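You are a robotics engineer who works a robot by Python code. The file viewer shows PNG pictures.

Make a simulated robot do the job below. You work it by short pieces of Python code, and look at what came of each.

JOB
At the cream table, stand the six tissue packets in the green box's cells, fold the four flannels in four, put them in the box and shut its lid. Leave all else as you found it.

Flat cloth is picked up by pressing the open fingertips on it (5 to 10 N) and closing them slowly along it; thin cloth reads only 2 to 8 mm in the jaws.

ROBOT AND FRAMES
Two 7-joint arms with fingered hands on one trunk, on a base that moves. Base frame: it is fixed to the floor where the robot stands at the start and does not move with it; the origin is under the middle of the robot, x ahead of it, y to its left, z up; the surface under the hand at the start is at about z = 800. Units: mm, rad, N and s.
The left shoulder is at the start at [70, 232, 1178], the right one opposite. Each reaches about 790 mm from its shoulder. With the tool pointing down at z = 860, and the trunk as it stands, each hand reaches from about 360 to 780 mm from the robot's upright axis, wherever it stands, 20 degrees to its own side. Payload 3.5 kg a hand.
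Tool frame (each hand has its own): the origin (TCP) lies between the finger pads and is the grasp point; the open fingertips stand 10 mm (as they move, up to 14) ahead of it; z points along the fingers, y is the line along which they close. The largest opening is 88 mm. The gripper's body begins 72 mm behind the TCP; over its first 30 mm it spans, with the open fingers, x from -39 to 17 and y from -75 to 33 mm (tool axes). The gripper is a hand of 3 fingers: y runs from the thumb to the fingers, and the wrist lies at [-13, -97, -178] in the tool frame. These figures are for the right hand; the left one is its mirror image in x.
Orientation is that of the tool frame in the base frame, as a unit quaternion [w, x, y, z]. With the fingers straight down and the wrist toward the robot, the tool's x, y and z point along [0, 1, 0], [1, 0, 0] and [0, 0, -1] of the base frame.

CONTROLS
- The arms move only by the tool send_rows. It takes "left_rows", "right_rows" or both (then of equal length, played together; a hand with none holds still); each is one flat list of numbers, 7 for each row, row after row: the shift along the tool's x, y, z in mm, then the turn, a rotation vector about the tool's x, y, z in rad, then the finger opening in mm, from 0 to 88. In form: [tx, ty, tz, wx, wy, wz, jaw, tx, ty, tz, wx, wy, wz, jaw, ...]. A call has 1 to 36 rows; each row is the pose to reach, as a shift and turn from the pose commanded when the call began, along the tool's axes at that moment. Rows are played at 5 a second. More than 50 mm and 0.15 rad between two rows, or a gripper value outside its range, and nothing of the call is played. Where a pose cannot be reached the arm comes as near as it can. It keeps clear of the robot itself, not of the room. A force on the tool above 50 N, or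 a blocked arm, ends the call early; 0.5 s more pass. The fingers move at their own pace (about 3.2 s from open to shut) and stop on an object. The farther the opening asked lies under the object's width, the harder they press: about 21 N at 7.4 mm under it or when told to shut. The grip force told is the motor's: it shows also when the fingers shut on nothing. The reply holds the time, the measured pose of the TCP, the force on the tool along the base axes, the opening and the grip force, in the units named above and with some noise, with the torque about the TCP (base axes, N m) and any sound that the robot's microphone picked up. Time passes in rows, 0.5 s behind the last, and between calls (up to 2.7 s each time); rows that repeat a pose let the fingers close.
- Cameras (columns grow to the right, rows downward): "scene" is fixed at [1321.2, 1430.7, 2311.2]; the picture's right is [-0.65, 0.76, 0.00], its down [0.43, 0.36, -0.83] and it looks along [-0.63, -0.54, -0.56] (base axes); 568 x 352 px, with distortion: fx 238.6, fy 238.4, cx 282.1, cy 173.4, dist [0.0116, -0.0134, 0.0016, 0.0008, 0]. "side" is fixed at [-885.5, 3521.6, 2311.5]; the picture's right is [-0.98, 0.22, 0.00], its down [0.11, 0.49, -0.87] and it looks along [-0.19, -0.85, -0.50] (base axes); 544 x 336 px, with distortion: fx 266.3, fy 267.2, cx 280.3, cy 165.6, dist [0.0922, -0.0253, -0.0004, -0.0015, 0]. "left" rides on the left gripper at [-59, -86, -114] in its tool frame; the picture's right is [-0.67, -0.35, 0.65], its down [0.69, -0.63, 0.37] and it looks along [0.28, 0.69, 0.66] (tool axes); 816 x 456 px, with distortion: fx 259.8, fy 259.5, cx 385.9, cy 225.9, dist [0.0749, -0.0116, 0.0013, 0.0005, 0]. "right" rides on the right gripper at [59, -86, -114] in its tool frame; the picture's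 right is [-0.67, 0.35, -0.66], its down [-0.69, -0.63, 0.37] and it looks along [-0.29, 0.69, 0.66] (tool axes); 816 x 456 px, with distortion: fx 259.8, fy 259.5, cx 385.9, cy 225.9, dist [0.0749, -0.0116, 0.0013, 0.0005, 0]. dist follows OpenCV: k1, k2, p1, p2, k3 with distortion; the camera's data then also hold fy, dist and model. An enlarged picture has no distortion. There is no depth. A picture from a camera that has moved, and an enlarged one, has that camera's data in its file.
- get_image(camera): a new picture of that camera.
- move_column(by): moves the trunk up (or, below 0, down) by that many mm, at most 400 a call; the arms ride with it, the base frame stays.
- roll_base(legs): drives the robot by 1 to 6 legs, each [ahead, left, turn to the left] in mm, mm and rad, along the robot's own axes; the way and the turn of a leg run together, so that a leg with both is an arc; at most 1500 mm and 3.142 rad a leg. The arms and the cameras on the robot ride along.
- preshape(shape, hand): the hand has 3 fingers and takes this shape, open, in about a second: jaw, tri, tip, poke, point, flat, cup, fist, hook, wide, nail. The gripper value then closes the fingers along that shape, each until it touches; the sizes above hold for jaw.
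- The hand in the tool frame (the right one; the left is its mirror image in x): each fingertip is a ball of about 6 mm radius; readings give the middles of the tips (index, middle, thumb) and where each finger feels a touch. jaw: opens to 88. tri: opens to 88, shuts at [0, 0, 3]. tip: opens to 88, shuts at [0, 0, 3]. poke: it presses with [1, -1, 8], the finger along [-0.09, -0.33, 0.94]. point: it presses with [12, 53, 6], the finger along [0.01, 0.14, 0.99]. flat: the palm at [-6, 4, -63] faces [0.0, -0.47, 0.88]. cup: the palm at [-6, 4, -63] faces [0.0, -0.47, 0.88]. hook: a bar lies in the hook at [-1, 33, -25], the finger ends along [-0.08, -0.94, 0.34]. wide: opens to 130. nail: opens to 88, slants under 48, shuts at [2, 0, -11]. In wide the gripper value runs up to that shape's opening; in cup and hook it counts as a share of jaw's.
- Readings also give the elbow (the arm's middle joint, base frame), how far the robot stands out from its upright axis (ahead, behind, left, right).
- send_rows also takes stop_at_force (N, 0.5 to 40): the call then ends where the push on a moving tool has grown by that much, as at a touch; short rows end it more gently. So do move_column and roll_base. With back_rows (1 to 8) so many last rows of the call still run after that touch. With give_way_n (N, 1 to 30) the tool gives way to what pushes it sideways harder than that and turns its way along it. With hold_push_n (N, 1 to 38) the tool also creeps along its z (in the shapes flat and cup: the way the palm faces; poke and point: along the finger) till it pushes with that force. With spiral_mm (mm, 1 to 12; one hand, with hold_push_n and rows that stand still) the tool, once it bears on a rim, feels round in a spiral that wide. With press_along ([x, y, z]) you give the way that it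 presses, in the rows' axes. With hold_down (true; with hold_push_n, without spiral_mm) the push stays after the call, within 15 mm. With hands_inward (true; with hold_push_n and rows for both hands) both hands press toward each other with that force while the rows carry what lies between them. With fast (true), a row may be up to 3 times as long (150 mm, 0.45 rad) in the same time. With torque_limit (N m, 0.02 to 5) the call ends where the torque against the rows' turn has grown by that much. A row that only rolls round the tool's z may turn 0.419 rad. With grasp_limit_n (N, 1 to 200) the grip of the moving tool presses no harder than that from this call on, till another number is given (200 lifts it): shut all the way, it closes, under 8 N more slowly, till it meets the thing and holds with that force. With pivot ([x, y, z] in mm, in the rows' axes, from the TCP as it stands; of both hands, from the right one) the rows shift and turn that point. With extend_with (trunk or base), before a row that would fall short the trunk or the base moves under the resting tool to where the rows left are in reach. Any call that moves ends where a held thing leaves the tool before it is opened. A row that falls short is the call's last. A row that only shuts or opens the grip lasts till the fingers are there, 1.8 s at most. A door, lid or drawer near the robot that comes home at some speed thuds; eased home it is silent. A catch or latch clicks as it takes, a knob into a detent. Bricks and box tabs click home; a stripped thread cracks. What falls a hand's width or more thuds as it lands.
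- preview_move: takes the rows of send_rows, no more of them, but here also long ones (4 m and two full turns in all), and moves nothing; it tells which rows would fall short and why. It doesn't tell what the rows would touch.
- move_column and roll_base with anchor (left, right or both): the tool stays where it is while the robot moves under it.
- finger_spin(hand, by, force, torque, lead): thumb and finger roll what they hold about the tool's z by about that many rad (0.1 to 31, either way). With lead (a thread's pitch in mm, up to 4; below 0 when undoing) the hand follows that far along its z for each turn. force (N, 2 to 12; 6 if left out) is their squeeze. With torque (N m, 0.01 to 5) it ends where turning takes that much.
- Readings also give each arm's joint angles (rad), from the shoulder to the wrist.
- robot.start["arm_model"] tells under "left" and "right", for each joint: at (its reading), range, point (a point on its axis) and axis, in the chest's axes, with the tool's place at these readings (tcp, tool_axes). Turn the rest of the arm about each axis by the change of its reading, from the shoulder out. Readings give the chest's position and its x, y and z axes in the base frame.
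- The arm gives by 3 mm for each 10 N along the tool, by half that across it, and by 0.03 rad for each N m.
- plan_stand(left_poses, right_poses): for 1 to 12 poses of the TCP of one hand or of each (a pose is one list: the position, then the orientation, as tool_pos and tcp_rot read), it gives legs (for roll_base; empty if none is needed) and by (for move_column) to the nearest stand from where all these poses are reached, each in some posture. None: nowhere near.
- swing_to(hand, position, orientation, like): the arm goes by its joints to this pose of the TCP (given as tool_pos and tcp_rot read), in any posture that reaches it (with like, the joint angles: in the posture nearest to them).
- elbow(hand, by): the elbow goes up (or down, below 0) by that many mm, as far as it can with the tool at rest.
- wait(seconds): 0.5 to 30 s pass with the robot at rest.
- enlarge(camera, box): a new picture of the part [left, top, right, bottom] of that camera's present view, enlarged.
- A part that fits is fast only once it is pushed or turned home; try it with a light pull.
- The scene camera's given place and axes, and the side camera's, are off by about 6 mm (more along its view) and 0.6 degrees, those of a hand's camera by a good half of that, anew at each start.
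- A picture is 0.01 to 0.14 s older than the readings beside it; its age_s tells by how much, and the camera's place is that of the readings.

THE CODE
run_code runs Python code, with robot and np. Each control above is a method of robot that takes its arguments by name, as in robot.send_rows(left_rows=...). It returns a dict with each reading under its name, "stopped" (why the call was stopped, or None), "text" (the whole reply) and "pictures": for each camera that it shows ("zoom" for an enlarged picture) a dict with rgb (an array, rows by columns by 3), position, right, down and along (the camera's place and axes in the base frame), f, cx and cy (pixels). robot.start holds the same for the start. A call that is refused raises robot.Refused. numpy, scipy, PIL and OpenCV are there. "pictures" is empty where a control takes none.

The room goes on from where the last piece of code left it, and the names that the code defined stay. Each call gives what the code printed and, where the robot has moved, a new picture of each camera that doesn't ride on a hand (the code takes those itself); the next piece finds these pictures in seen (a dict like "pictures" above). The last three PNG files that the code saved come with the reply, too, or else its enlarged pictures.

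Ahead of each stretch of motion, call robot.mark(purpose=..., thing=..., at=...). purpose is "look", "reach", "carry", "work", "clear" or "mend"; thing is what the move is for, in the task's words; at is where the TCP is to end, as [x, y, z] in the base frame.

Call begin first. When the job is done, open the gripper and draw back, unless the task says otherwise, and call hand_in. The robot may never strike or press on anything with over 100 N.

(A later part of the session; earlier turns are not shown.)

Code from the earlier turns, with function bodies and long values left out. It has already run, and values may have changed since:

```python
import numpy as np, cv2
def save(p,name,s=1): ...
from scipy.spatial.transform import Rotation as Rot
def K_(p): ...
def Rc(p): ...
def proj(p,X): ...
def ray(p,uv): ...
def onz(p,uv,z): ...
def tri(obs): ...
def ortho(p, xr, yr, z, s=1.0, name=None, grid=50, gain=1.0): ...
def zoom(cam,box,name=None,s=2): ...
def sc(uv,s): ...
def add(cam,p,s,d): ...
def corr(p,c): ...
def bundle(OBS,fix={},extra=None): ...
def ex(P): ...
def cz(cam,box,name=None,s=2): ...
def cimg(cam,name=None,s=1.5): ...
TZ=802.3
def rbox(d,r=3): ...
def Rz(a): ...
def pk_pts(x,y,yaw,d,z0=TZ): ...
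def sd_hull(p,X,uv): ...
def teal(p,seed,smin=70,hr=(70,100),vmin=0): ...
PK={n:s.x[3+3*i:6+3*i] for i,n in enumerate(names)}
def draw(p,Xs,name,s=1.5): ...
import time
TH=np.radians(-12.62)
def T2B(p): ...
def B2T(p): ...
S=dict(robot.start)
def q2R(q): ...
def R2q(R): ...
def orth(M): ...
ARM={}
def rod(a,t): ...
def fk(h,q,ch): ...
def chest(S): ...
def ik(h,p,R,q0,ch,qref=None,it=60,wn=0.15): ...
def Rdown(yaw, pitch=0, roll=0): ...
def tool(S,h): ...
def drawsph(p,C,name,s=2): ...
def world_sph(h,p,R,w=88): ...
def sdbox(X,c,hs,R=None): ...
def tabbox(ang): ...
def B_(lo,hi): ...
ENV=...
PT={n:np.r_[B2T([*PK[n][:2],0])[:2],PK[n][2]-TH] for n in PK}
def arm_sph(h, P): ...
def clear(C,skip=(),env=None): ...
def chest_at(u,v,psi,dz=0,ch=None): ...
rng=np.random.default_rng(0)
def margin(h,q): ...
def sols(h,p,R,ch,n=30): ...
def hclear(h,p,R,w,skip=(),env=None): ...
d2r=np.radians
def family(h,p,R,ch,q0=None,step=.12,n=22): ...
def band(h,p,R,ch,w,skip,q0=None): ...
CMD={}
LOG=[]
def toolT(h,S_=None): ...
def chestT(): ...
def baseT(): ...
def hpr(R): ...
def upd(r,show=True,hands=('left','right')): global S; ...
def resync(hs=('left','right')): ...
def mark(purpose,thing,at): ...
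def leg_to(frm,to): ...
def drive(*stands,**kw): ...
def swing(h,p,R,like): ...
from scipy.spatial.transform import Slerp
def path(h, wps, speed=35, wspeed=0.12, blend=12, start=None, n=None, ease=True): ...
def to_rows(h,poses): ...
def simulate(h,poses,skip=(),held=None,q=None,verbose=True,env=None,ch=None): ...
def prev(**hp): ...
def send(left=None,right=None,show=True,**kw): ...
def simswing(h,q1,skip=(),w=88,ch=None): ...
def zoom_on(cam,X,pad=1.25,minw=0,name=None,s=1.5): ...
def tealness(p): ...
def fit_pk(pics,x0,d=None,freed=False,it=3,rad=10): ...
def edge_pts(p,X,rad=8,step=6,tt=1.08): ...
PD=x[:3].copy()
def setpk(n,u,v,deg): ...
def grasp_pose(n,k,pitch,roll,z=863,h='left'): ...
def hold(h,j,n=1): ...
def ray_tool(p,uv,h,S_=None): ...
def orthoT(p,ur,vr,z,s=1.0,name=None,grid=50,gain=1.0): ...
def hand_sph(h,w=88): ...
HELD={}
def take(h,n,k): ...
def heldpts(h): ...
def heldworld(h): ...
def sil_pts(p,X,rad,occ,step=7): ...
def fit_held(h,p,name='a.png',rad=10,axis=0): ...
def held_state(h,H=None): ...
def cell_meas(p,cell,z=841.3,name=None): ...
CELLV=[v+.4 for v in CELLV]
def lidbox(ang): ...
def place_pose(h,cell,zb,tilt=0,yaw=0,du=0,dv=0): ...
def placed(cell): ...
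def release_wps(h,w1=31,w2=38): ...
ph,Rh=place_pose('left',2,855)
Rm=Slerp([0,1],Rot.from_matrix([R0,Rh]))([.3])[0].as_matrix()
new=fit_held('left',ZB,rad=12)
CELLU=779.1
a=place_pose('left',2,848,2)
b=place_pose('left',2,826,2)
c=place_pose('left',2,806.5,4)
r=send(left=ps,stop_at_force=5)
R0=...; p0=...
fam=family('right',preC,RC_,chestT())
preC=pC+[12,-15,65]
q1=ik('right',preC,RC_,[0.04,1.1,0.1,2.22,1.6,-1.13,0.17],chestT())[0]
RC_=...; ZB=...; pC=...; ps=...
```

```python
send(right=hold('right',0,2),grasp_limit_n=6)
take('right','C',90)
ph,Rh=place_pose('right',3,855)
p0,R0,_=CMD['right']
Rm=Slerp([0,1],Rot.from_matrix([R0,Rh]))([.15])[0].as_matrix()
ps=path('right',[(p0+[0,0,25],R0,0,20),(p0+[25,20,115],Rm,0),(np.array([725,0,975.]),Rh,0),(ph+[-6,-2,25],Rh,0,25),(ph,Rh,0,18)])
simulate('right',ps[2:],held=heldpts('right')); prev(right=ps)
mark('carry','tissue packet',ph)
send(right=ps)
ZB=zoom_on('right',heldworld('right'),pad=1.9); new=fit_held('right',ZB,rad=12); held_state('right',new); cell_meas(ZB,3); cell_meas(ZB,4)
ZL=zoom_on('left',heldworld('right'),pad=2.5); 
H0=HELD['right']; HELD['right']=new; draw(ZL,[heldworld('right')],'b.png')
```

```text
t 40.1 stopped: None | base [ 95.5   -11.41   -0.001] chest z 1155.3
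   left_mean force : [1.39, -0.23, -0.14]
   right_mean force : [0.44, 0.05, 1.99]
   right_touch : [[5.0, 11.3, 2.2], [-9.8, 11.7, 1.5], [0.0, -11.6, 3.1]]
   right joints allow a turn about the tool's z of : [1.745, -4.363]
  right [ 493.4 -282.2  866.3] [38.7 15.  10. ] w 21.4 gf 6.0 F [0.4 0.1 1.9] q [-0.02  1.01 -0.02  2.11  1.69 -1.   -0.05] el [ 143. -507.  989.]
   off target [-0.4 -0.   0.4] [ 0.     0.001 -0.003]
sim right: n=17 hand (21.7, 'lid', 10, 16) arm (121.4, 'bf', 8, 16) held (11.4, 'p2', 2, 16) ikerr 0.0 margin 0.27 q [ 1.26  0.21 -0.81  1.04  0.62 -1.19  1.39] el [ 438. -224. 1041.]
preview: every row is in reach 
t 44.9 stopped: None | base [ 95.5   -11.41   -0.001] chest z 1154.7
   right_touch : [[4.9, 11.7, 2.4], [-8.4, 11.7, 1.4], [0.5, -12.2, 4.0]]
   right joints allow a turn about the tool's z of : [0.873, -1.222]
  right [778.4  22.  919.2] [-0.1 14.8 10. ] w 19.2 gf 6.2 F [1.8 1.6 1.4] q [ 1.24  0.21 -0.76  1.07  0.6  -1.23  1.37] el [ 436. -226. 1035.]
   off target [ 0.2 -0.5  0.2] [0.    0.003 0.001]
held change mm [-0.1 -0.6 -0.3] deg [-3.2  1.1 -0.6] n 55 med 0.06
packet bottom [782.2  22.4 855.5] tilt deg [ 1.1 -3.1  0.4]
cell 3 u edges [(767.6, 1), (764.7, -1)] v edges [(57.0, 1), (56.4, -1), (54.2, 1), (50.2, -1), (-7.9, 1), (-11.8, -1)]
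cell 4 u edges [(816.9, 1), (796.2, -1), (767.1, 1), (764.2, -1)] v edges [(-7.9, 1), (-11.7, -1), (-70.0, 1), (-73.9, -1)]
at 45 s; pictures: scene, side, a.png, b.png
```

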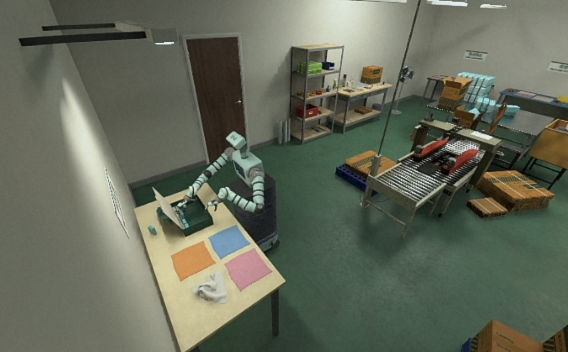

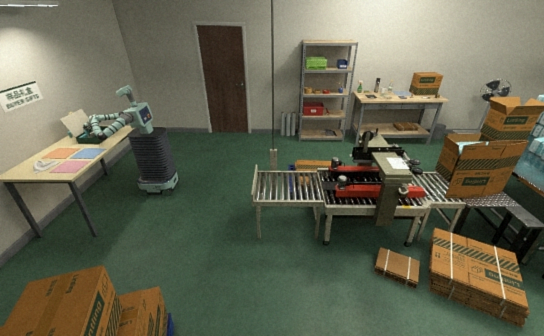

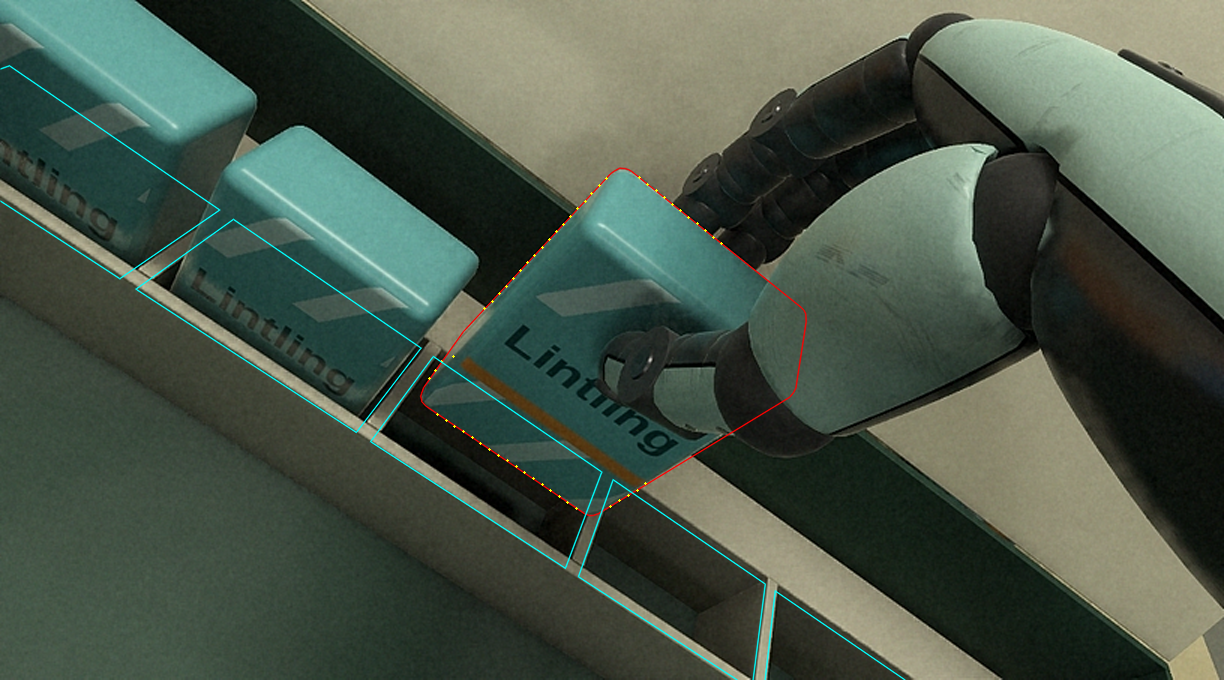

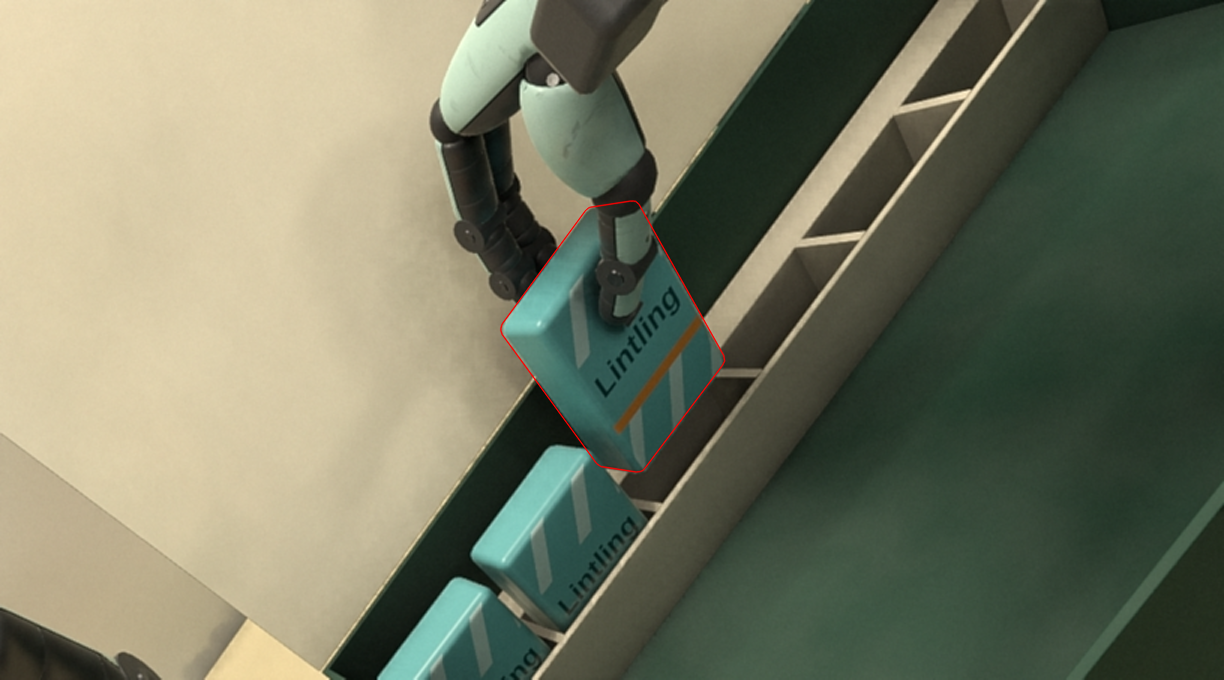

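```python
a=place_pose('right',3,848,2,du=2.6,dv=-.5); b=place_pose('right',3,826,2,du=2.6,dv=-.5); c=place_pose('right',3,806.5,4,du=2.6,dv=-.5)
ps=path('right',[(*a,0,5),(*b,0,6),(*c,0,5)],blend=6)
simulate('right',ps)
r=send(right=ps,stop_at_force=5)
ZB=zoom_on('left',heldworld('right'),pad=2.5,name='a.png')
def rob2T(b,p,R=None):
    M=Rz(b[2]); q=M@np.array(p,float)+[b[0],b[1],0]
    return q if R is None else (q,M@R)
def simdrive(stands,qs,skip=(),held=None):
    cur=baseT(); ch0=chestT(); M0=Rz(cur[2]); chl=(M0.T@(ch0[0]-[cur[0],cur[1],0]),M0.T@ch0[1]); w={h:(1e9,) for h in list(qs)+['body']}
    body=np.array([[x,y,z,r] for x in(-110,110) for y in(-70,70) for z,r in((790,92),)],float)
    for s_ in stands:
        to=np.array([s_[0],s_[1],d2r(s_[2])]); lg=leg_to(cur,to); b=cur.copy()
        for i in range(30):
            b[:2]+=Rz(b[2]+lg[2]/60)[:2,:2]@lg[:2]/30; b[2]+=lg[2]/30
            ch=chest_at(b[0],b[1],b[2],ch=chl)
            for h,q in qs.items():
                p,R,P,_=fk(h,q,ch); w[h]=min(w[h],clear(np.r_[world_sph(h,p,R,50),arm_sph(h,P)],skip)+(b.round(1).tolist(),))
            B=body.copy(); B[:,:3]=body[:,:3]@Rz(b[2]).T+[b[0],b[1],0]; w['body']=min(w['body'],clear(B)+(b.round(1).tolist(),))
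        cur=to
    for k in w: print(k,w[k])
p0,R0,_=CMD['right']
park,Rp=rob2T(baseT(),[440,-300,990],Rdown(d2r(35),0))
ps=path('right',[(p0+[0.5,0,10],R0,35,8),(p0+[0,0,48],R0,38,20),(p0+[-50,-40,95],R0,44),(park,Rp,70)],start=(p0,R0,31))
q=simulate('right',ps[4:])
simdrive([(150,-720,45),(560,-685,88)],{'right':q,'left':np.array(S['left_joint angles'])})
```

```text
sim right: n=10 hand (4.3, 'bb', 10, 9) arm (80.7, 'bf', 9, 9) held (1000000000.0,) ikerr 0.0 margin 0.57 q [ 1.2   0.17 -0.83  0.96  0.48 -1.08  1.39] el [ 429. -215. 1020.]
t 47.4 stopped: None | base [ 95.5   -11.41   -0.001] chest z 1155.9
   right_touch : [[4.8, 11.6, 3.0], [-8.3, 10.8, 2.3], [1.0, -11.8, 2.6]]
   right joints allow a turn about the tool's z of : [0.698, -0.698]
  right [778.   21.6 870.5] [-0.3 15.5  8.9] w 19.7 gf 5.9 F [-0.5 -0.2  2. ] q [ 1.2   0.18 -0.84  0.98  0.5  -1.1   1.41] el [ 428. -219. 1023.]
   off target [-0.2 -0.5  0.3] [ 0.     0.004 -0.001]
sim right: n=13 hand (47.3, 'lid', 8, 0) arm (130.5, 'bf', 8, 0) held (1000000000.0,) ikerr 0.0 margin 0.39 q [ 0.42  1.31 -0.07  2.12  1.83 -1.45  0.51] el [ 235. -532. 1087.]
right (-22.7, 'wall', 28, [560.0, -685.0, 1.5])
left (109.5, 'bf', 0, [75.6, -81.5, 0.1])
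body (41.6, 'table', 3, [560.0, -685.0, 1.5])
at 47 s; pictures: scene, side, a.png
```

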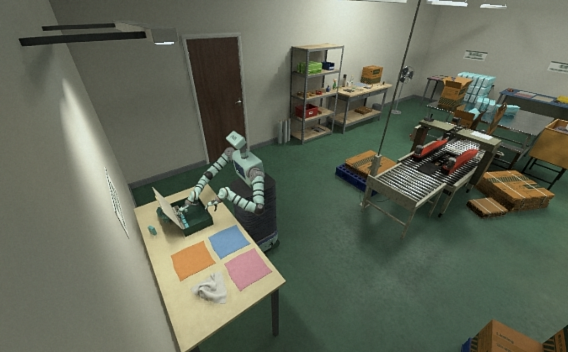

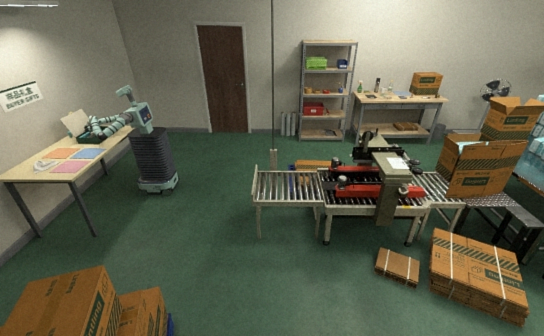

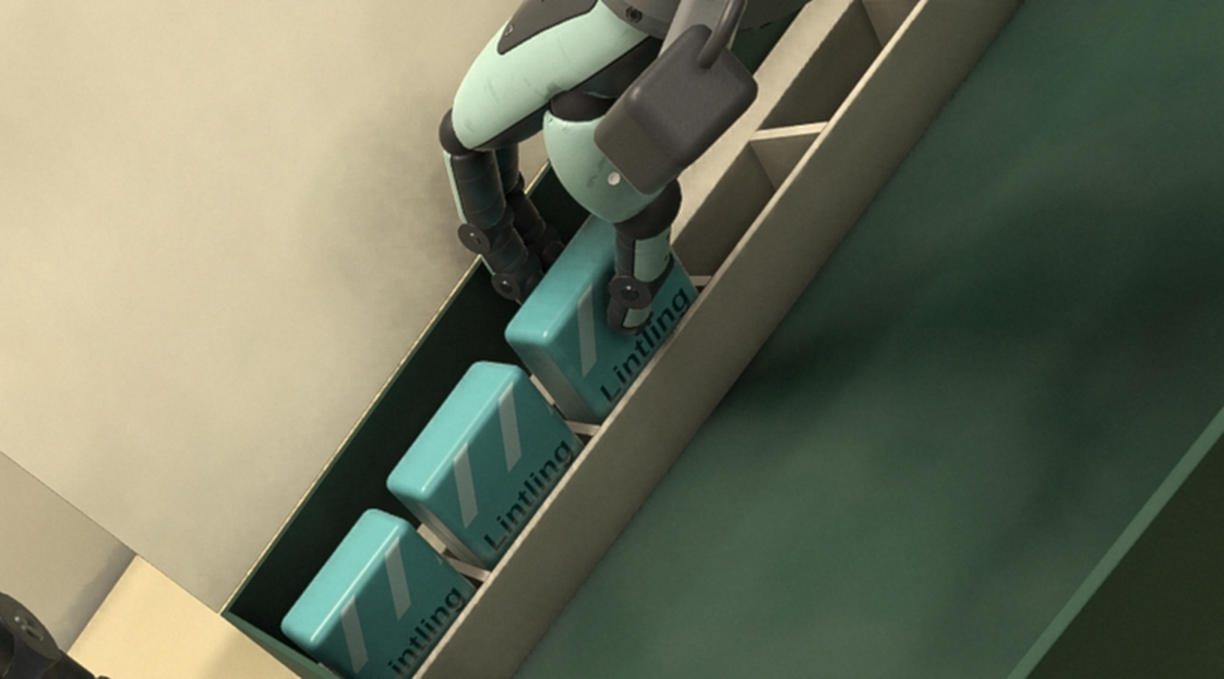

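```python
placed(3)
def grasp_pose(n,k,pitch,roll,z=863,h='left'):
    R=Rdown(PT[n][2]+d2r(k),d2r(pitch),d2r(roll)); mid=np.array([0.7 if h=='left' else (-0.9 if k%180 else -1.6),-0.2,2.8])
    return np.r_[PT[n][:2],z]-R@mid,R
def Rd(a,b=0,c=0): return Rdown(d2r(a),d2r(b),d2r(c))
def heldfor(n,k,pose,axis=0):
    p,R=pose; Rp=Rz(PT[n][2]+d2r(k)) if axis==0 else Rz(PT[n][2]+d2r(k)-np.pi/2)
    return ((np.r_[PT[n][:2],TZ+PD[2]/2]-p)@R,R.T@Rp)
def endplan(st,q0,preD):
    ch=chest_at(st[0],st[1],d2r(st[2])); env=dict(ENV)
    q=ik('right',*preD,q0,ch)[0]; print('start',q.round(2),fk('right',q,ch)[2][3].round())
    gD=grasp_pose('D',180,6,0,h='right'); cur=(*preD,70)
    def run(name,wps,skip=(),held=None):
        nonlocal q,cur
        ps=path('right',wps,start=cur); print(name,end=' '); q=simulate('right',ps,skip,held,q=q,env=env,ch=ch); cur=ps[-1]
    run('toD',[(gD[0]+[25,-22,48],gD[1],70),(gD[0]+[3,-2,30],gD[1],68,15),(gD[0],gD[1],68,12)],'D')
    HELD['sim']=heldfor('D',180,gD,1); env.pop('D'); hp=heldpts('sim'); ph=place_pose('sim',5,855)
    run('carry',[(gD[0]+[2,-1,15],gD[1],52,15),(np.array([945,-125,965.]),Rd(140,6),52),(np.array([940,-280,970.]),Rd(118,6),52),(np.array([790,-280,975.]),ph[1],52),(np.array([779,-125,972.]),ph[1],52),(ph[0]+[0,0,20],ph[1],52),(*ph,52)],('table',),hp)
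    run('ins',[(*place_pose('sim',5,806),52)]); run('rel',[(cur[0],None,66),(cur[0]+[0,0,50],None,66)])
    gF=grasp_pose('F',-90,10,28,h='right')
    run('toF',[(np.array([790,-270,950.]),Rd(85,6,5),50),(np.array([990,-270,950.]),Rd(60,8,20),46),(gF[0]+[15,-70,65],gF[1],44),(gF[0]+[0,-8,30],gF[1],44),(*gF,44)],'F')
    HELD['sim']=heldfor('F',-90,gF); env.pop('F'); hp=heldpts('sim'); ph=place_pose('sim',4,855,2)
    run('carry',[(gF[0]+[0,-5,25],gF[1],22),(np.array([1005,-130,960.]),gF[1],22),(np.array([975,-290,970.]),Rd(40,10,28),22),(np.array([790,-285,975.]),Rd(20,10,28),22),(np.array([765,-60,972.]),ph[1],22),(ph[0]+[-3,0,20],ph[1],22),(*ph,22)],('table',),hp)
    run('ins',[(*place_pose('sim',4,806.5,4),22)]); run('rel',[(cur[0]+[0,0,10],None,31),(cur[0]+[0,0,50],None,36)])
    gE=grasp_pose('E',90,12,-10,h='right')
    run('toE',[(np.array([760,-270,940.]),Rd(50,10,15),40),(np.array([900,-290,935.]),Rd(120,12,-10),44),(gE[0]+[0,-8,35],gE[1],44),(*gE,44)],'E')
    return q
preD=(np.array([950,-250,935.]),Rd(125,6))
for st in [(560,-685,88),(535,-685,88)]:
    print(st); endplan(st,np.array([0.55,0.55,0.05,1.8,1.3,-1.9,0.5]),preD)
```

```text
(560, -685, 88)
start [ 0.27  0.74  0.39  1.95  1.81 -1.91  0.17] [1012. -575.  942.]
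toD sim right: n=11 hand (12.6, 'lid', 5, 7) arm (43.8, 'wall', 10, 0) held (1000000000.0,) ikerr 0.0 margin 0.63 q [ 0.84  0.53  0.16  1.05  1.6  -1.79 -0.5 ] el [ 931. -417.  981.]
carry sim right: n=20 hand (18.8, 'lid', 5, 0) arm (34.4, 'wall', 5, 8) held (17.0, 'ins', 0, 19) ikerr 3.5 margin 0.03 q [ 0.72  0.41 -0.2   1.76  0.86 -1.83  0.99] el [ 897. -440.  939.]
ins sim right: n=3 hand (16.4, 'lid', 18, 2) arm (31.0, 'lid', 10, 2) held (1000000000.0,) ikerr 0.0 margin 0.76 q [ 0.65  0.42 -0.25  1.71  0.75 -1.64  0.93] el [ 901. -458.  925.]
rel sim right: n=3 hand (20.6, 'lid', 18, 0) arm (34.0, 'lid', 10, 0) held (1000000000.0,) ikerr 0.0 margin 0.75 q [ 0.72  0.41 -0.19  1.76  0.86 -1.83  0.99] el [ 897. -440.  939.]
toF sim right: n=21 hand (21.7, 'lid', 5, 6) arm (36.0, 'lid', 10, 18) held (1000000000.0,) ikerr 0.0 margin 0.06 q [ 0.77  0.39  0.24  1.14  0.16 -1.14  1.37] el [ 900. -429.  949.]
carry sim right: n=24 hand (-5.3, 'lid', 21, 4) arm (-36.2, 'wall', 5, 10) held (11.5, 'p3', 6, 23) ikerr 37.3 margin 0.03 q [ 1.   -0.23  0.22  1.15 -0.56 -1.86  2.28] el [ 702. -408.  972.]
ins sim right: n=3 hand (-1.3, 'bb', 10, 2) arm (52.3, 'br', 9, 2) held (1000000000.0,) ikerr 0.0 margin 0.17 q [ 0.96 -0.22  0.18  1.02 -0.6  -1.78  2.38] el [ 709. -414.  962.]
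rel sim right: n=3 hand (3.0, 'bb', 8, 0) arm (61.6, 'br', 9, 0) held (1000000000.0,) ikerr 0.0 margin 0.17 q [ 1.   -0.23  0.2   1.13 -0.58 -1.86  2.29] el [ 702. -408.  972.]
toE sim right: n=24 hand (16.2, 'lid', 10, 0) arm (0.4, 'wall', 5, 19) held (1000000000.0,) ikerr 17.6 margin 0.03 q [ 0.29  0.93 -0.01  1.68  1.89 -1.31 -0.63] el [1041. -569.  977.]
(535, -685, 88)
start [ 0.26  0.77  0.43  1.88  1.85 -1.91  0.1 ] [ 994. -578.  948.]
toD sim right: n=11 hand (12.6, 'lid', 5, 7) arm (45.6, 'wall', 10, 0) held (1000000000.0,) ikerr 0.0 margin 0.69 q [ 0.86  0.57  0.18  0.97  1.62 -1.8  -0.56] el [ 916. -415.  992.]
carry sim right: n=20 hand (18.8, 'lid', 5, 0) arm (36.6, 'wall', 10, 4) held (17.0, 'ins', 0, 19) ikerr 0.0 margin 0.03 q [ 0.74  0.63 -0.32  1.77  0.97 -1.71  1.07] el [ 926. -442.  969.]
ins sim right: n=3 hand (16.4, 'lid', 18, 2) arm (30.0, 'lid', 10, 2) held (1000000000.0,) ikerr 0.0 margin 0.76 q [ 0.67  0.61 -0.36  1.71  0.85 -1.54  1.01] el [ 923. -458.  952.]
rel sim right: n=3 hand (20.6, 'lid', 18, 0) arm (33.0, 'lid', 10, 0) held (1000000000.0,) ikerr 0.0 margin 0.75 q [ 0.74  0.63 -0.32  1.77  0.98 -1.71  1.07] el [ 925. -442.  969.]
toF sim right: n=21 hand (21.7, 'lid', 5, 6) arm (37.6, 'lid', 10, 18) held (1000000000.0,) ikerr 0.0 margin 0.07 q [ 0.76  0.56  0.05  1.08  0.31 -1.09  1.49] el [ 915. -435.  968.]
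carry sim right: n=24 hand (-5.3, 'lid', 21, 4) arm (-18.1, 'wall', 5, 10) held (11.5, 'p3', 6, 23) ikerr 34.4 margin 0.03 q [ 0.98 -0.22  0.26  1.19 -0.58 -1.81  2.21] el [ 684. -409.  967.]
ins sim right: n=3 hand (-1.3, 'bb', 10, 2) arm (50.7, 'br', 9, 2) held (1000000000.0,) ikerr 0.0 margin 0.19 q [ 0.93 -0.2   0.22  1.08 -0.63 -1.73  2.3 ] el [ 692. -416.  956.]
rel sim right: n=3 hand (3.0, 'bb', 8, 0) arm (60.1, 'br', 9, 0) held (1000000000.0,) ikerr 0.0 margin 0.19 q [ 0.98 -0.22  0.24  1.18 -0.6  -1.81  2.22] el [ 684. -410.  967.]
toE sim right: n=24 hand (16.2, 'lid', 10, 0) arm (13.7, 'wall', 5, 19) held (1000000000.0,) ikerr 14.9 margin 0.03 q [ 0.29  0.99 -0.03  1.62  1.98 -1.29 -0.72] el [1026. -572.  991.]
at 47 s; pictures: none, as the robot has not moved
```

```python
import os; print(os.cpu_count())
def fkB(h,Q,ch):
    A=ARM[h]; n=len(Q); R=np.broadcast_to(ch[1],(n,3,3)).copy(); t=np.broadcast_to(ch[0],(n,3)).astype(float); P=np.zeros((n,7,3)); AX=np.zeros((n,7,3))
    for i in range(7):
        a=A['ax'][i]; K=np.array([[0,-a[2],a[1]],[a[2],0,-a[0]],[-a[1],a[0],0]]); d=(Q[:,i]-A['at'][i])[:,None,None]
        P[:,i]=R@A['pt'][i]+t; AX[:,i]=R@a
        R=R@(np.eye(3)+np.sin(d)*K+(1-np.cos(d))*(K@K)); t=P[:,i]-R@A['pt'][i]
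    return R@A['tcp']+t,R@A['R'],P,AX
def stepB(h,Q,p,R,ch,it=2):
    for k in range(it):
        pc,Rc_,P,AX=fkB(h,Q,ch); M=R@Rc_.transpose(0,2,1)
        e=np.c_[(p-pc)/300,0.5*np.stack([M[:,2,1]-M[:,1,2],M[:,0,2]-M[:,2,0],M[:,1,0]-M[:,0,1]],1)]
        J=np.concatenate([np.cross(AX,pc[:,None]-P)/300,AX],2)
        dq=(J@np.linalg.solve(J.transpose(0,2,1)@J+2e-3*np.eye(6),e[...,None]))[...,0]
        Q=Q+np.clip(dq,-.6,.6)
    pc,Rc_,P,AX=fkB(h,Q,ch)
    return Q,np.linalg.norm(p-pc,axis=1),P
def sdB(X,r,env,keys):
    sh=X.shape[:-1]; Xf=X.reshape(-1,3); d=np.full(len(Xf),1e9)
    for k in keys: d=np.minimum(d,sdbox(Xf,*env[k]))
    return d.reshape(sh)-r
def RdB(a):  # (...,3) heading,pitch,roll rad
    return (Rot.from_euler('ZYX',(a*[1,-1,1]).reshape(-1,3)).as_matrix()@np.array([[0,1,0],[1,0,0],[0,0,-1.]])).reshape(a.shape[:-1]+(3,3))
from scipy.interpolate import CubicSpline
def spl(W,n):
    # W (...,k,6) -> (...,n+1,6)
    k=W.shape[-2]; return CubicSpline(np.linspace(0,1,k),W,axis=W.ndim-2,bc_type='natural')(np.linspace(0,1,n+1))
def evalB(h,W,q0,ch,env,keys,w,held,n=24,qend=None,want=30,detail=False):
    A=spl(W,n); p=A[...,:3]; R=RdB(A[...,3:]); B=len(W); Q=np.tile(q0,(B,1)); lo,hi=ARM[h]['rng'].T
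    Ps=[];Qs=[];Es=[]
    for i in range(1,n+1):
        Q,e,P=stepB(h,Q,p[:,i],R[:,i],ch); Ps.append(P);Qs.append(Q);Es.append(e)
    Ps=np.stack(Ps,1);Qs=np.stack(Qs,1);Es=np.stack(Es,1)
    L=hand_sph(h,w); X=np.einsum('bnij,kj->bnki',R,L[:,:3])+p[:,:,None]; dh=sdB(X,L[:,3],env,keys).min(2)
    sh,el,wr=Ps[:,:,1],Ps[:,:,3],Ps[:,:,5]
    Xa=np.stack([sh+(el-sh)*t for t in(.5,.75,1)]+[el+(wr-el)*t for t in np.linspace(.15,.9,6)],2); da=sdB(Xa,np.array([50]*3+[44]*6),env,keys).min(2)
    t=np.linspace(0,1,n+1); need=np.minimum(want,np.minimum(dh[:,:1]+t*n*6,dh[:,-1:]+(1-t)*n*6))
    c=(np.maximum(need-dh,0)**2).sum(1)/20+(np.maximum(want+15-da,0)**2).sum(1)/40; dd=None
    if held is not None:
        dd=sdB(np.einsum('bnij,kj->bnki',R,held)+p[:,:,None],0,env,keys).min(2); need=np.minimum(18,np.minimum(dd[:,:1]+t*n*3,dd[:,-1:]+(1-t)*n*3)); c+=(np.maximum(need-dd,0)**2).sum(1)/10
    mg=np.minimum(Qs-lo,hi-Qs); mg[...,3]=np.minimum(mg[...,3]+.1,Qs[...,3]-.2)
    c+=(np.maximum(.33-mg,0)**2).sum((1,2))*300+(Es**2).sum(1)*.2
    c+=(np.diff(np.concatenate([np.tile(q0,(B,1,1)),Qs],1),axis=1)**2).sum((1,2))*n*.5+(np.diff(p,axis=1)**2).sum((1,2))*n/300**2*1.5+(np.diff(A[...,3:],axis=1)**2).sum((1,2))*n*.7
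    if qend is not None: c+=((Ps[:,-1,3]-qend)**2).sum(1)/150
    if detail: print(f'  cost {c[0]:.1f} hand {dh[0].min():.0f} (mid {dh[0,3:-3].min():.0f}) arm {da[0].min():.0f} held {None if dd is None else round(dd[0,2:-2].min())} margin {np.minimum(Qs-lo,hi-Qs)[0].min(0).round(2)} err {Es.max():.1f} el {Ps[0,-1,3].round()} maxel {Ps[0,:,3,0].max():.0f}'); return Qs[0,-1]
    return c
def optim(h,W0,q0,ch,env,keys,w,held=None,qend=None,iters=45,pop=48,want=30,sig=(25,.12)):
    W0=np.array(W0,float); W0[:,3:]=d2r(W0[:,3:]); k=len(W0)-2; sc_=np.tile([sig[0]]*3+[sig[1]]*3,k); N=6*k
    m=W0[1:-1].ravel()/sc_; Cv=np.eye(N); mu=pop//3; wt=np.log(mu+.5)-np.log(np.arange(1,mu+1)); wt/=wt.sum(); best=(1e18,None)
    for it in range(iters):
        Z=rng.multivariate_normal(np.zeros(N),Cv,pop,method='cholesky'); Z[0]=0
        W=np.tile(W0,(pop,1,1)); W[:,1:-1]=((m+Z)*sc_).reshape(pop,k,6)
        c=evalB(h,W,q0,ch,env,keys,w,held,qend=qend,want=want); o=np.argsort(c)
        if c[o[0]]<best[0]: best=(c[o[0]],W[o[0]].copy())
        Zs=Z[o[:mu]]; m=m+wt@Zs; Cv=.8*Cv+.2*(Zs.T*wt)@Zs+1e-6*np.eye(N)
    W=best[1]; q=evalB(h,W[None],q0,ch,env,keys,w,held,qend=qend,want=want,detail=True)
    Wd=W.copy(); Wd[:,3:]=np.degrees(Wd[:,3:]); return Wd,q
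def P6(p,R): return np.r_[p,hpr(R)]
def follow(h,q,ch,poses):
    for p,R in poses: q=ik(h,p,R,q,ch)[0]
    return q
st=(530,-680,86); ch=chest_at(st[0],st[1],d2r(st[2])); env=dict(ENV)
gF=grasp_pose('F',-90,10,28,h='right'); HELD['sim']=heldfor('F',-90,gF); env.pop('F'); env.pop('D'); hp=heldpts('sim'); ph=place_pose('sim',4,860,2)
q0=ik('right',gF[0]+[0,0,12],gF[1],[0.76,0.56,0.05,1.08,0.31,-1.09,1.49],ch)[0]
t0=time.time()
keys=['wall','lid','tab','br','bb','E','p3']
W,q=optim('right',[P6(gF[0]+[0,0,12],gF[1]),[1010,-110,970,35,5,20],[960,-265,1000,40,-10,10],[800,-250,1000,30,-5,15],[770,-70,975,5,8,28],P6(*ph)],q0,ch,env,keys,22,hp)
print(W.round(),time.time()-t0)
```

```text
2
  cost 26.3 hand 17 (mid 29) arm 48 held 19 margin [1.41 0.52 2.24 0.21 1.46 0.57 0.33] err 0.1 el [ 770. -386.  978.] maxel 967
[[1018.  -10.  878.   30.   10.   28.]
 [1029. -139.  906.   43.    3.   16.]
 [ 957. -243.  924.   46.   -3.   18.]
 [ 762. -249.  929.   53.  -18.   36.]
 [ 747.  -94. 1020.   27.    3.   43.]
 [ 776.  -41.  924.    0.   12.   28.]] 1.973006010055542
at 47 s; pictures: none, as the robot has not moved
```

```python
_g=np.array([[a,b,c] for a in(-1,0,1) for b in np.linspace(-1,1,5) for c in(-1,-.5,0,.5,1) if (abs(a)==1)+(abs(b)==1)+(c==-1)>=2 or (c==-1)])
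PKD=_g*[PD[1]/2,PD[0]/2,PD[2]/2]
def heldpts(h): return PKD@HELD[h][1].T+HELD[h][0]
def chain(st,qinit):
    ch=chest_at(st[0],st[1],d2r(st[2])); env=dict(ENV); up=np.array([0,0,1.]); out={}
    K=lambda *x:[k for k in ['wall','lid','br','bb','p3','D','E','F','p4','p5'] if k in env and k not in x]
    q=ik('right',*preD,qinit,ch)[0]; print('start',q.round(2),fk('right',q,ch)[2][3].round())
    gD=grasp_pose('D',180,6,0,h='right')
    W,q=optim('right',[P6(*preD),P6(gD[0]+[25,-50,60],gD[1]),P6(gD[0]+[6,-4,30],gD[1])],q,ch,env,K(),68,iters=25); out['toD']=W
    q=follow('right',q,ch,[gD,(gD[0]+up*12,gD[1])]); HELD['sim']=heldfor('D',180,gD,1); env.pop('D'); ph=place_pose('sim',5,860)
    W,q=optim('right',[P6(gD[0]+up*12,gD[1]),[945,-125,965,140,6,0],[930,-260,975,118,0,0],[800,-260,975,95,0,0],[779,-125,972,90,6,0],P6(*ph)],q,ch,env,K(),52,heldpts('sim')); out['D5']=W
    env['p5']=(np.array([CELLU,CELLV[4],843.5]),np.array([12.3,26.8,38.2]),None)
    gF=grasp_pose('F',-90,12,28,h='right')
    W,q=optim('right',[P6(*ph),[800,-250,950,85,0,5],[960,-250,950,60,0,15],[1020,-110,930,40,8,25],P6(gF[0]+up*30,gF[1])],q,ch,env,K(),50,qend=np.array([930,-440,975])); out['toF']=W
    q=follow('right',q,ch,[gF,(gF[0]+up*12,gF[1])]); HELD['sim']=heldfor('F',-90,gF); env.pop('F'); ph=place_pose('sim',4,860,2)
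    W,q=optim('right',[P6(gF[0]+up*12,gF[1]),[1020,-130,940,43,3,16],[950,-250,980,46,-3,18],[780,-240,985,45,-10,30],[760,-70,985,15,5,32],P6(*ph)],q,ch,env,K(),22,heldpts('sim')); out['F4']=W
    env['p4']=(np.array([CELLU,CELLV[3],843.5]),np.array([12.3,26.8,38.2]),None)
    gE=grasp_pose('E',90,12,8,h='right')
    W,q=optim('right',[P6(*ph),[760,-200,950,40,0,20],[860,-280,930,95,0,0],P6(gE[0]+up*30,gE[1])],q,ch,env,K(),42); out['toE']=W
    q=follow('right',q,ch,[gE,(gE[0]+up*12,gE[1])]); print('  at E',fk('right',q,ch)[2][3].round(),q.round(2)); HELD['sim']=heldfor('E',90,gE); env.pop('E'); ph=place_pose('sim',6,860,2)
    W,q=optim('right',[P6(gE[0]+up*12,gE[1]),[890,-270,940,110,0,0],[780,-240,985,50,0,15],[772,-168,970,8,10,10],P6(*ph)],q,ch,env,K(),22,heldpts('sim')); out['E6']=W; print(q.round(2))
    return out
preD=(np.array([940,-230,940.]),Rd(125,0))
for st in [(530,-680,86),(510,-690,80)]:
    print(st); OUT=chain(st,np.array([0.55,0.45,0.15,1.8,1.3,-2.0,0.5]))
```

```text
(530, -680, 86)
start [ 0.46  0.69  0.36  1.81  1.83 -2.17  0.25] [ 970. -531.  948.]
  cost 1.7 hand 13 (mid 29) arm 46 held None margin [1.63 0.9  2.17 0.73 1.05 0.7  2.52] err 0.0 el [ 901. -407.  997.] maxel 969
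  cost 11.2 hand 18 (mid 30) arm 49 held 19 margin [1.43 0.73 2.09 0.24 1.09 0.78 2.16] err 0.1 el [ 855. -447.  930.] maxel 956
  cost 21.1 hand 14 (mid 30) arm 34 held None margin [1.34 0.74 2.19 0.22 1.2  0.92 1.47] err 0.0 el [ 923. -437.  979.] maxel 986
  cost 25.3 hand 18 (mid 29) arm 45 held 18 margin [1.36 0.52 2.23 0.21 1.42 0.63 0.33] err 0.1 el [ 768. -386.  977.] maxel 972
  cost 22.7 hand 11 (mid 28) arm 33 held None margin [1.48 0.55 2.03 0.25 0.74 0.32 0.45] err 0.0 el [ 914. -469.  943.] maxel 927
  at E [ 905. -468.  937.] [ 0.66  0.44  0.57  1.32  2.06 -2.55 -0.13]
  cost 27.8 hand 13 (mid 30) arm 45 held 23 margin [1.48 0.19 2.02 0.23 0.77 0.27 0.68] err 0.1 el [ 692. -447.  930.] maxel 905
[ 0.79 -0.22  0.    1.56 -0.11 -2.59  2.33]
(510, -690, 80)
start [ 0.63  0.65  0.24  1.63  1.77 -2.14  0.14] [ 950. -537.  962.]
  cost 3.3 hand 13 (mid 30) arm 39 held None margin [1.8  0.88 2.32 0.54 1.11 0.73 2.25] err 0.1 el [ 887. -410. 1057.] maxel 949
  cost 13.0 hand 18 (mid 30) arm 46 held 20 margin [1.52 0.63 2.18 0.29 1.26 0.91 2.31] err 0.1 el [ 825. -462.  943.] maxel 935
  cost 46.4 hand 14 (mid 30) arm 28 held None margin [1.3  0.63 2.35 0.23 1.42 1.14 1.53] err 0.1 el [ 899. -437. 1019.] maxel 984
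  cost 23.9 hand 18 (mid 29) arm 45 held 20 margin [1.51 0.5  2.09 0.21 1.67 0.77 0.31] err 0.2 el [ 761. -397. 1015.] maxel 972
  cost 22.6 hand 11 (mid 28) arm 35 held None margin [1.64 0.54 2.04 0.44 0.8  0.33 0.44] err 0.1 el [ 894. -468.  973.] maxel 914
  at E [ 887. -467.  969.] [ 0.86  0.39  0.57  1.07  1.87 -2.52 -0.29]
  cost 23.6 hand 13 (mid 31) arm 49 held 28 margin [1.6  0.23 2.03 0.24 0.99 0.27 0.59] err 0.1 el [ 703. -454.  948.] maxel 882
[ 0.89 -0.17 -0.08  1.39  0.05 -2.59  2.41]
at 47 s; pictures: none, as the robot has not moved
```

```python
ST=(530,-683,85); stv=np.array([ST[0],ST[1],d2r(ST[2])])
pr=Rz(-stv[2])@(preD[0]-[ST[0],ST[1],0]); Rr=Rz(-stv[2])@preD[1]
park,Rp=rob2T(baseT(),pr,Rr); print(park,hpr(Rp))
p0,R0,_=CMD['right']
ps=path('right',[(p0+[0.5,0,10],R0,35,8),(p0+[0,0,40],R0,38,20),(p0+[-25,-25,75],R0,60,25)],start=(p0,R0,31))
q1=ik('right',park,Rp,[0.48,0.68,0.35,1.8,1.83,-2.17,0.25],chestT())[0]
simdrive([(150,-720,45),ST],{'right':q1,'left':np.array(S['left_joint angles'])})
mark('clear','tissue packet',ps[-1][0])
send(right=hold('right',31,2)+ps)
ok=simswing('right',q1,w=60); print(ok)
```

```text
[ 582.237 -380.729  940.   ] [40. -0.  0.]
right (43.4, 'lid', 7, [530.0, -683.0, 1.5])
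left (109.5, 'bf', 0, [75.6, -81.5, 0.1])
body (36.3, 'table', 3, [530.0, -683.0, 1.5])
t 50.9 stopped: None | base [ 95.5   -11.41   -0.001] chest z 1154.8
   right joints allow a turn about the tool's z of : [1.222, -1.745]
  right [753.1  -2.8 945. ] [-0.2 15.4  8.8] w 59.5 gf 0.0 F [1.6 0.3 1.4] q [ 1.18  0.3  -0.74  1.33  0.66 -1.43  1.44] el [ 432. -260. 1025.]
   off target [-0.1  0.1 -0.2] [-0.002  0.005 -0.001]
[[751, -3, 948], [744, -40, 937], [733, -77, 928], [721, -115, 921], [706, -153, 917], [690, -191, 916], [672, -230, 916], [652, -269, 919], [630, -307, 923], [607, -345, 930], [582, -381, 938]] (14.7, 'br', 1, np.float64(0.5))
14.7
at 51 s; pictures: scene, side
```

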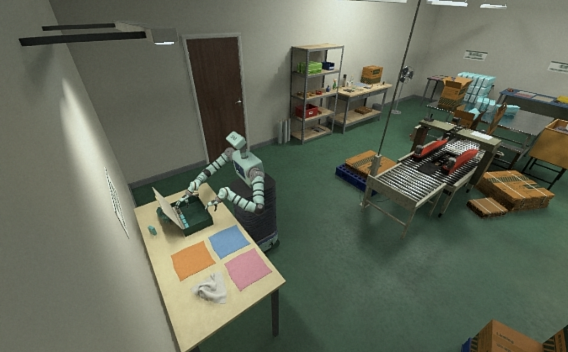

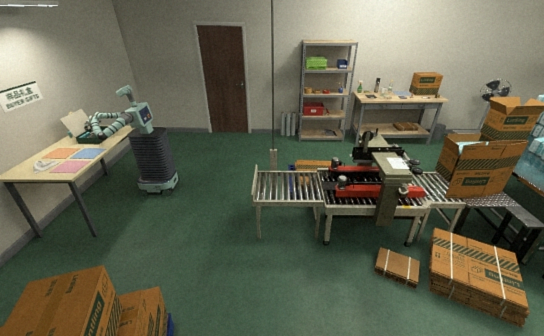

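```python
preD=(np.array([950,-235,980.]),Rd(125,4))
pr=Rz(-stv[2])@(preD[0]-[ST[0],ST[1],0]); Rr=Rz(-stv[2])@preD[1]
park,Rp=rob2T(baseT(),pr,Rr)
q1=ik('right',park,Rp,[0.48,0.68,0.35,1.8,1.83,-2.17,0.25],chestT())[0]; print(q1.round(2),fk('right',q1,chestT())[2][3].round())
simdrive([(150,-720,45),ST],{'right':q1,'left':np.array(S['left_joint angles'])})
if simswing('right',q1,w=60)>28:
    mark('reach','tissue packet behind the lid',np.r_[PT['D'][:2],866])
    swing('right',park,Rp,q1)
    simdrive([(150,-720,45),ST],{'right':np.array(S['right_joint angles'])})
```

```text
[ 0.52  0.75  0.39  1.78  1.93 -2.18  0.27] [ 284. -447.  966.]
right (38.7, 'wall', 20, [530.0, -683.0, 1.5])
left (110.1, 'bf', 0, [75.6, -81.5, 0.1])
body (36.3, 'table', 3, [530.0, -683.0, 1.5])
[[751, -3, 948], [744, -42, 939], [735, -82, 933], [722, -121, 930], [708, -161, 930], [691, -201, 932], [672, -241, 938], [652, -281, 945], [629, -320, 955], [604, -357, 966], [578, -391, 980]] (30.8, 'br', 1, np.float64(0.5))
t 53.4 stopped: None | base [ 95.403 -11.432  -0.001] chest z 1155.2
  right [ 578.8 -391.2  979.6] [39.9  3.8  0.2] w 59.6 gf 0.0 F [-0.3 -0.5  0.6] q [ 0.49  0.82  0.34  1.78  1.93 -2.07  0.24] el [ 273. -466.  977.]
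right (39.3, 'wall', 20, [530.0, -683.0, 1.5])
body (36.3, 'table', 3, [530.0, -683.0, 1.5])
at 53 s; pictures: scene, side
```

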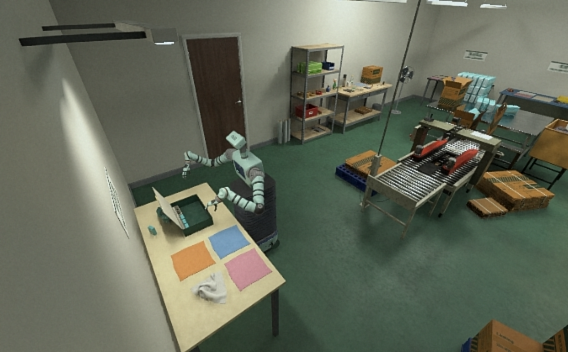

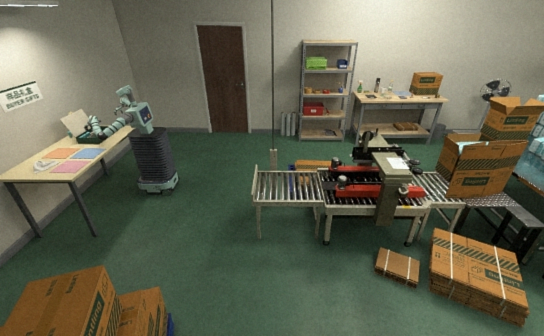

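```python
drive((230,-760,55))
simdrive([ST],{'right':np.array(S['right_joint angles']),'left':np.array(S['left_joint angles'])})
```

```text
t 57.8 stopped: None | base [ 213.519 -759.601    0.924] chest z 1155.2
   cut short : leg 1
  left [ 314.4 -218.7  999.2] [38.9  9.9 -0.1] w 42.7 gf 0.0 F [ 1.3 -0.7  0.3] q [ 0.65  1.09 -0.27  2.2   1.36 -1.61  1.13] el [ -56. -313. 1047.]
  right [ 807.4 -596.9  979.9] [93.5  3.8  0.2] w 59.6 gf 0.0 F [1.5 0.  1.1] q [ 0.49  0.82  0.34  1.79  1.93 -2.07  0.24] el [ 686. -887.  977.]
right (39.0, 'lid', 6, [530.0, -683.0, 1.5])
left (200.8, 'table', 2, [530.0, -683.0, 1.5])
body (36.3, 'table', 3, [530.0, -683.0, 1.5])
at 58 s; pictures: scene, side
```

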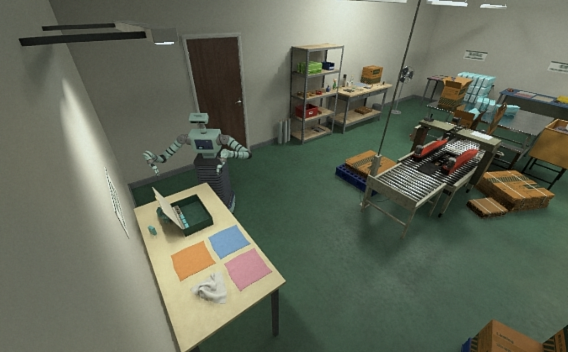

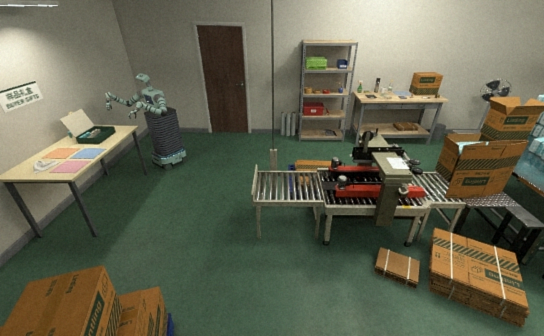

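```python
print(LOG[-1][:1800])
Zs=cz('side',[110,60,220,190],'a.png')
Zs=cz('scene',[130,100,270,230],'b.png')
```

```text
time: 57.8
left_tool_pos: [259.0, -282.1, 999.2]
left_tcp_rot: [0.046, 0.526, 0.846, 0.073]
left_wrist_force: [1.1, -1.0, 0.3]
left_ft_torque: [0.03, 0.06, 0.05]
left_grip_width: 42.7
left_finger_force: 0.0
left_shape: jaw
left_fingertips: [[-5.4, 27.7, 2.9], [8.7, 28.4, 4.6], [1.3, -28.3, 2.3]]
left_joint angles: [0.646, 1.094, -0.267, 2.204, 1.36, -1.606, 1.127]
left_elbow: [-123.0, -293.0, 1047.0]
right_tool_pos: [657.5, -758.9, 979.9]
right_tcp_rot: [0.001, 0.079, 0.996, 0.033]
right_wrist_force: [1.5, -0.3, 1.1]
right_ft_torque: [-0.09, 0.13, 0.11]
right_grip_width: 59.6
right_finger_force: 0.0
right_shape: jaw
right_fingertips: [[5.1, 35.9, 2.7], [-9.3, 35.7, 3.1], [-0.2, -36.6, 2.5]]
right_joint angles: [0.49, 0.82, 0.335, 1.787, 1.93, -2.066, 0.244]
right_elbow: [476.0, -1016.0, 977.0]
trunk travel left (down, up): [-232.0, 223.0]
robot x, y, heading: [42.4, -787.9, 0.704]
stands out: [550.0, 260.0, 560.0, 530.0]
chest position: [51.5, -782.2, 1155.2]
chest axes: [[0.75, 0.6475, -0.135], [-0.6536, 0.7569, -0.001], [0.1015, 0.089, 0.9909]]
cut short: leg 1
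at 58 s; pictures: a.png, b.png
```

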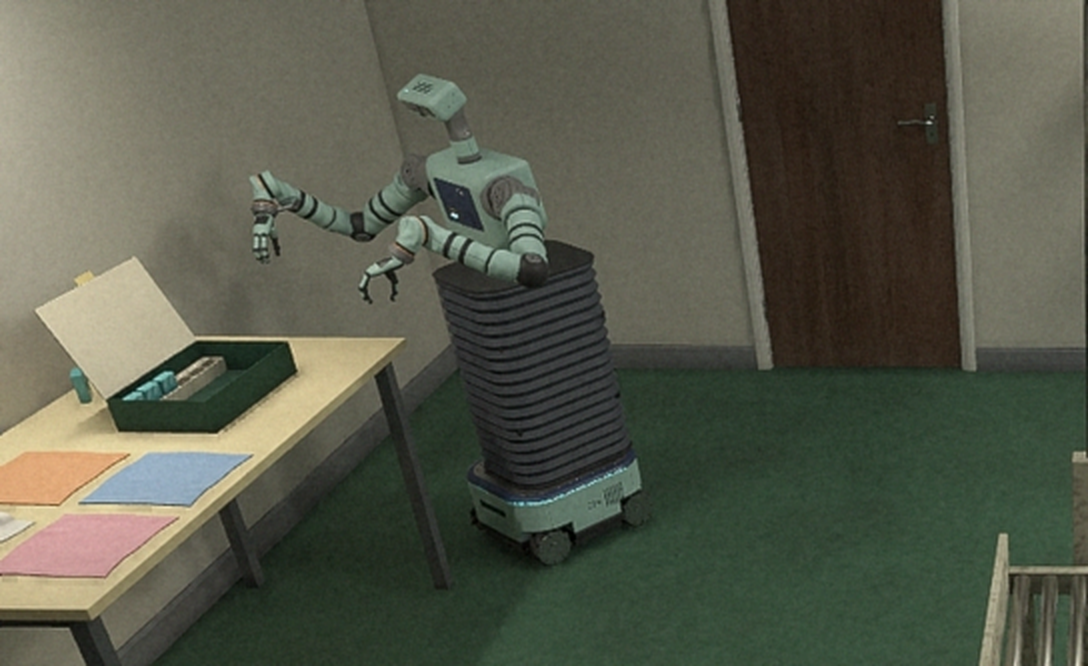

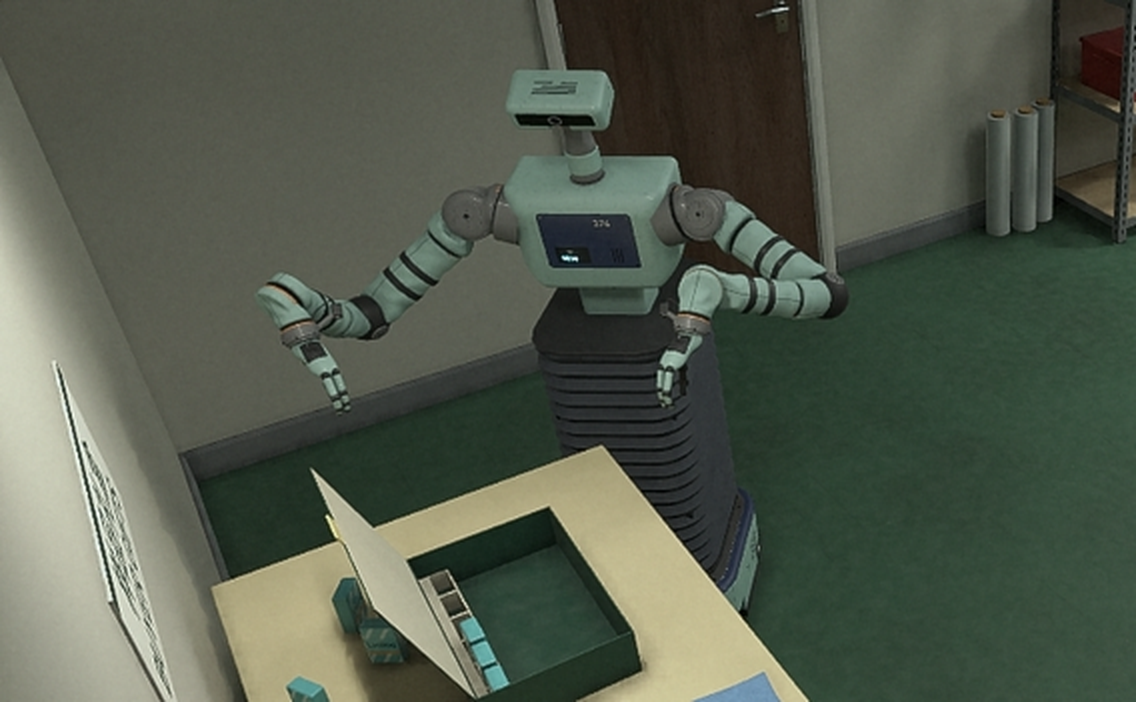

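```python
Zs=cz('side',[125,130,205,185],'a.png')
b=baseT()
def circ(r,z,c,n=20): return np.array([[c[0]+r*np.cos(a),c[1]+r*np.sin(a),z] for a in np.linspace(0,2*np.pi,n)])
rect=lambda x0,x1,y0,y1,z: T2B([rob2T(b,[x,y,z]) for x in(x0,x1) for y in(y0,y1)])
leg=lambda u,v: T2B([[u+a,v+c,z] for a in(-20,20) for c in(-20,20) for z in(0,760)])
draw(Zs,[rect(-230,230,-190,190,200),rect(-230,230,-190,190,0),leg(457,-380)],'a.png',2)
```

```text
at 58 s; pictures: a.png
```

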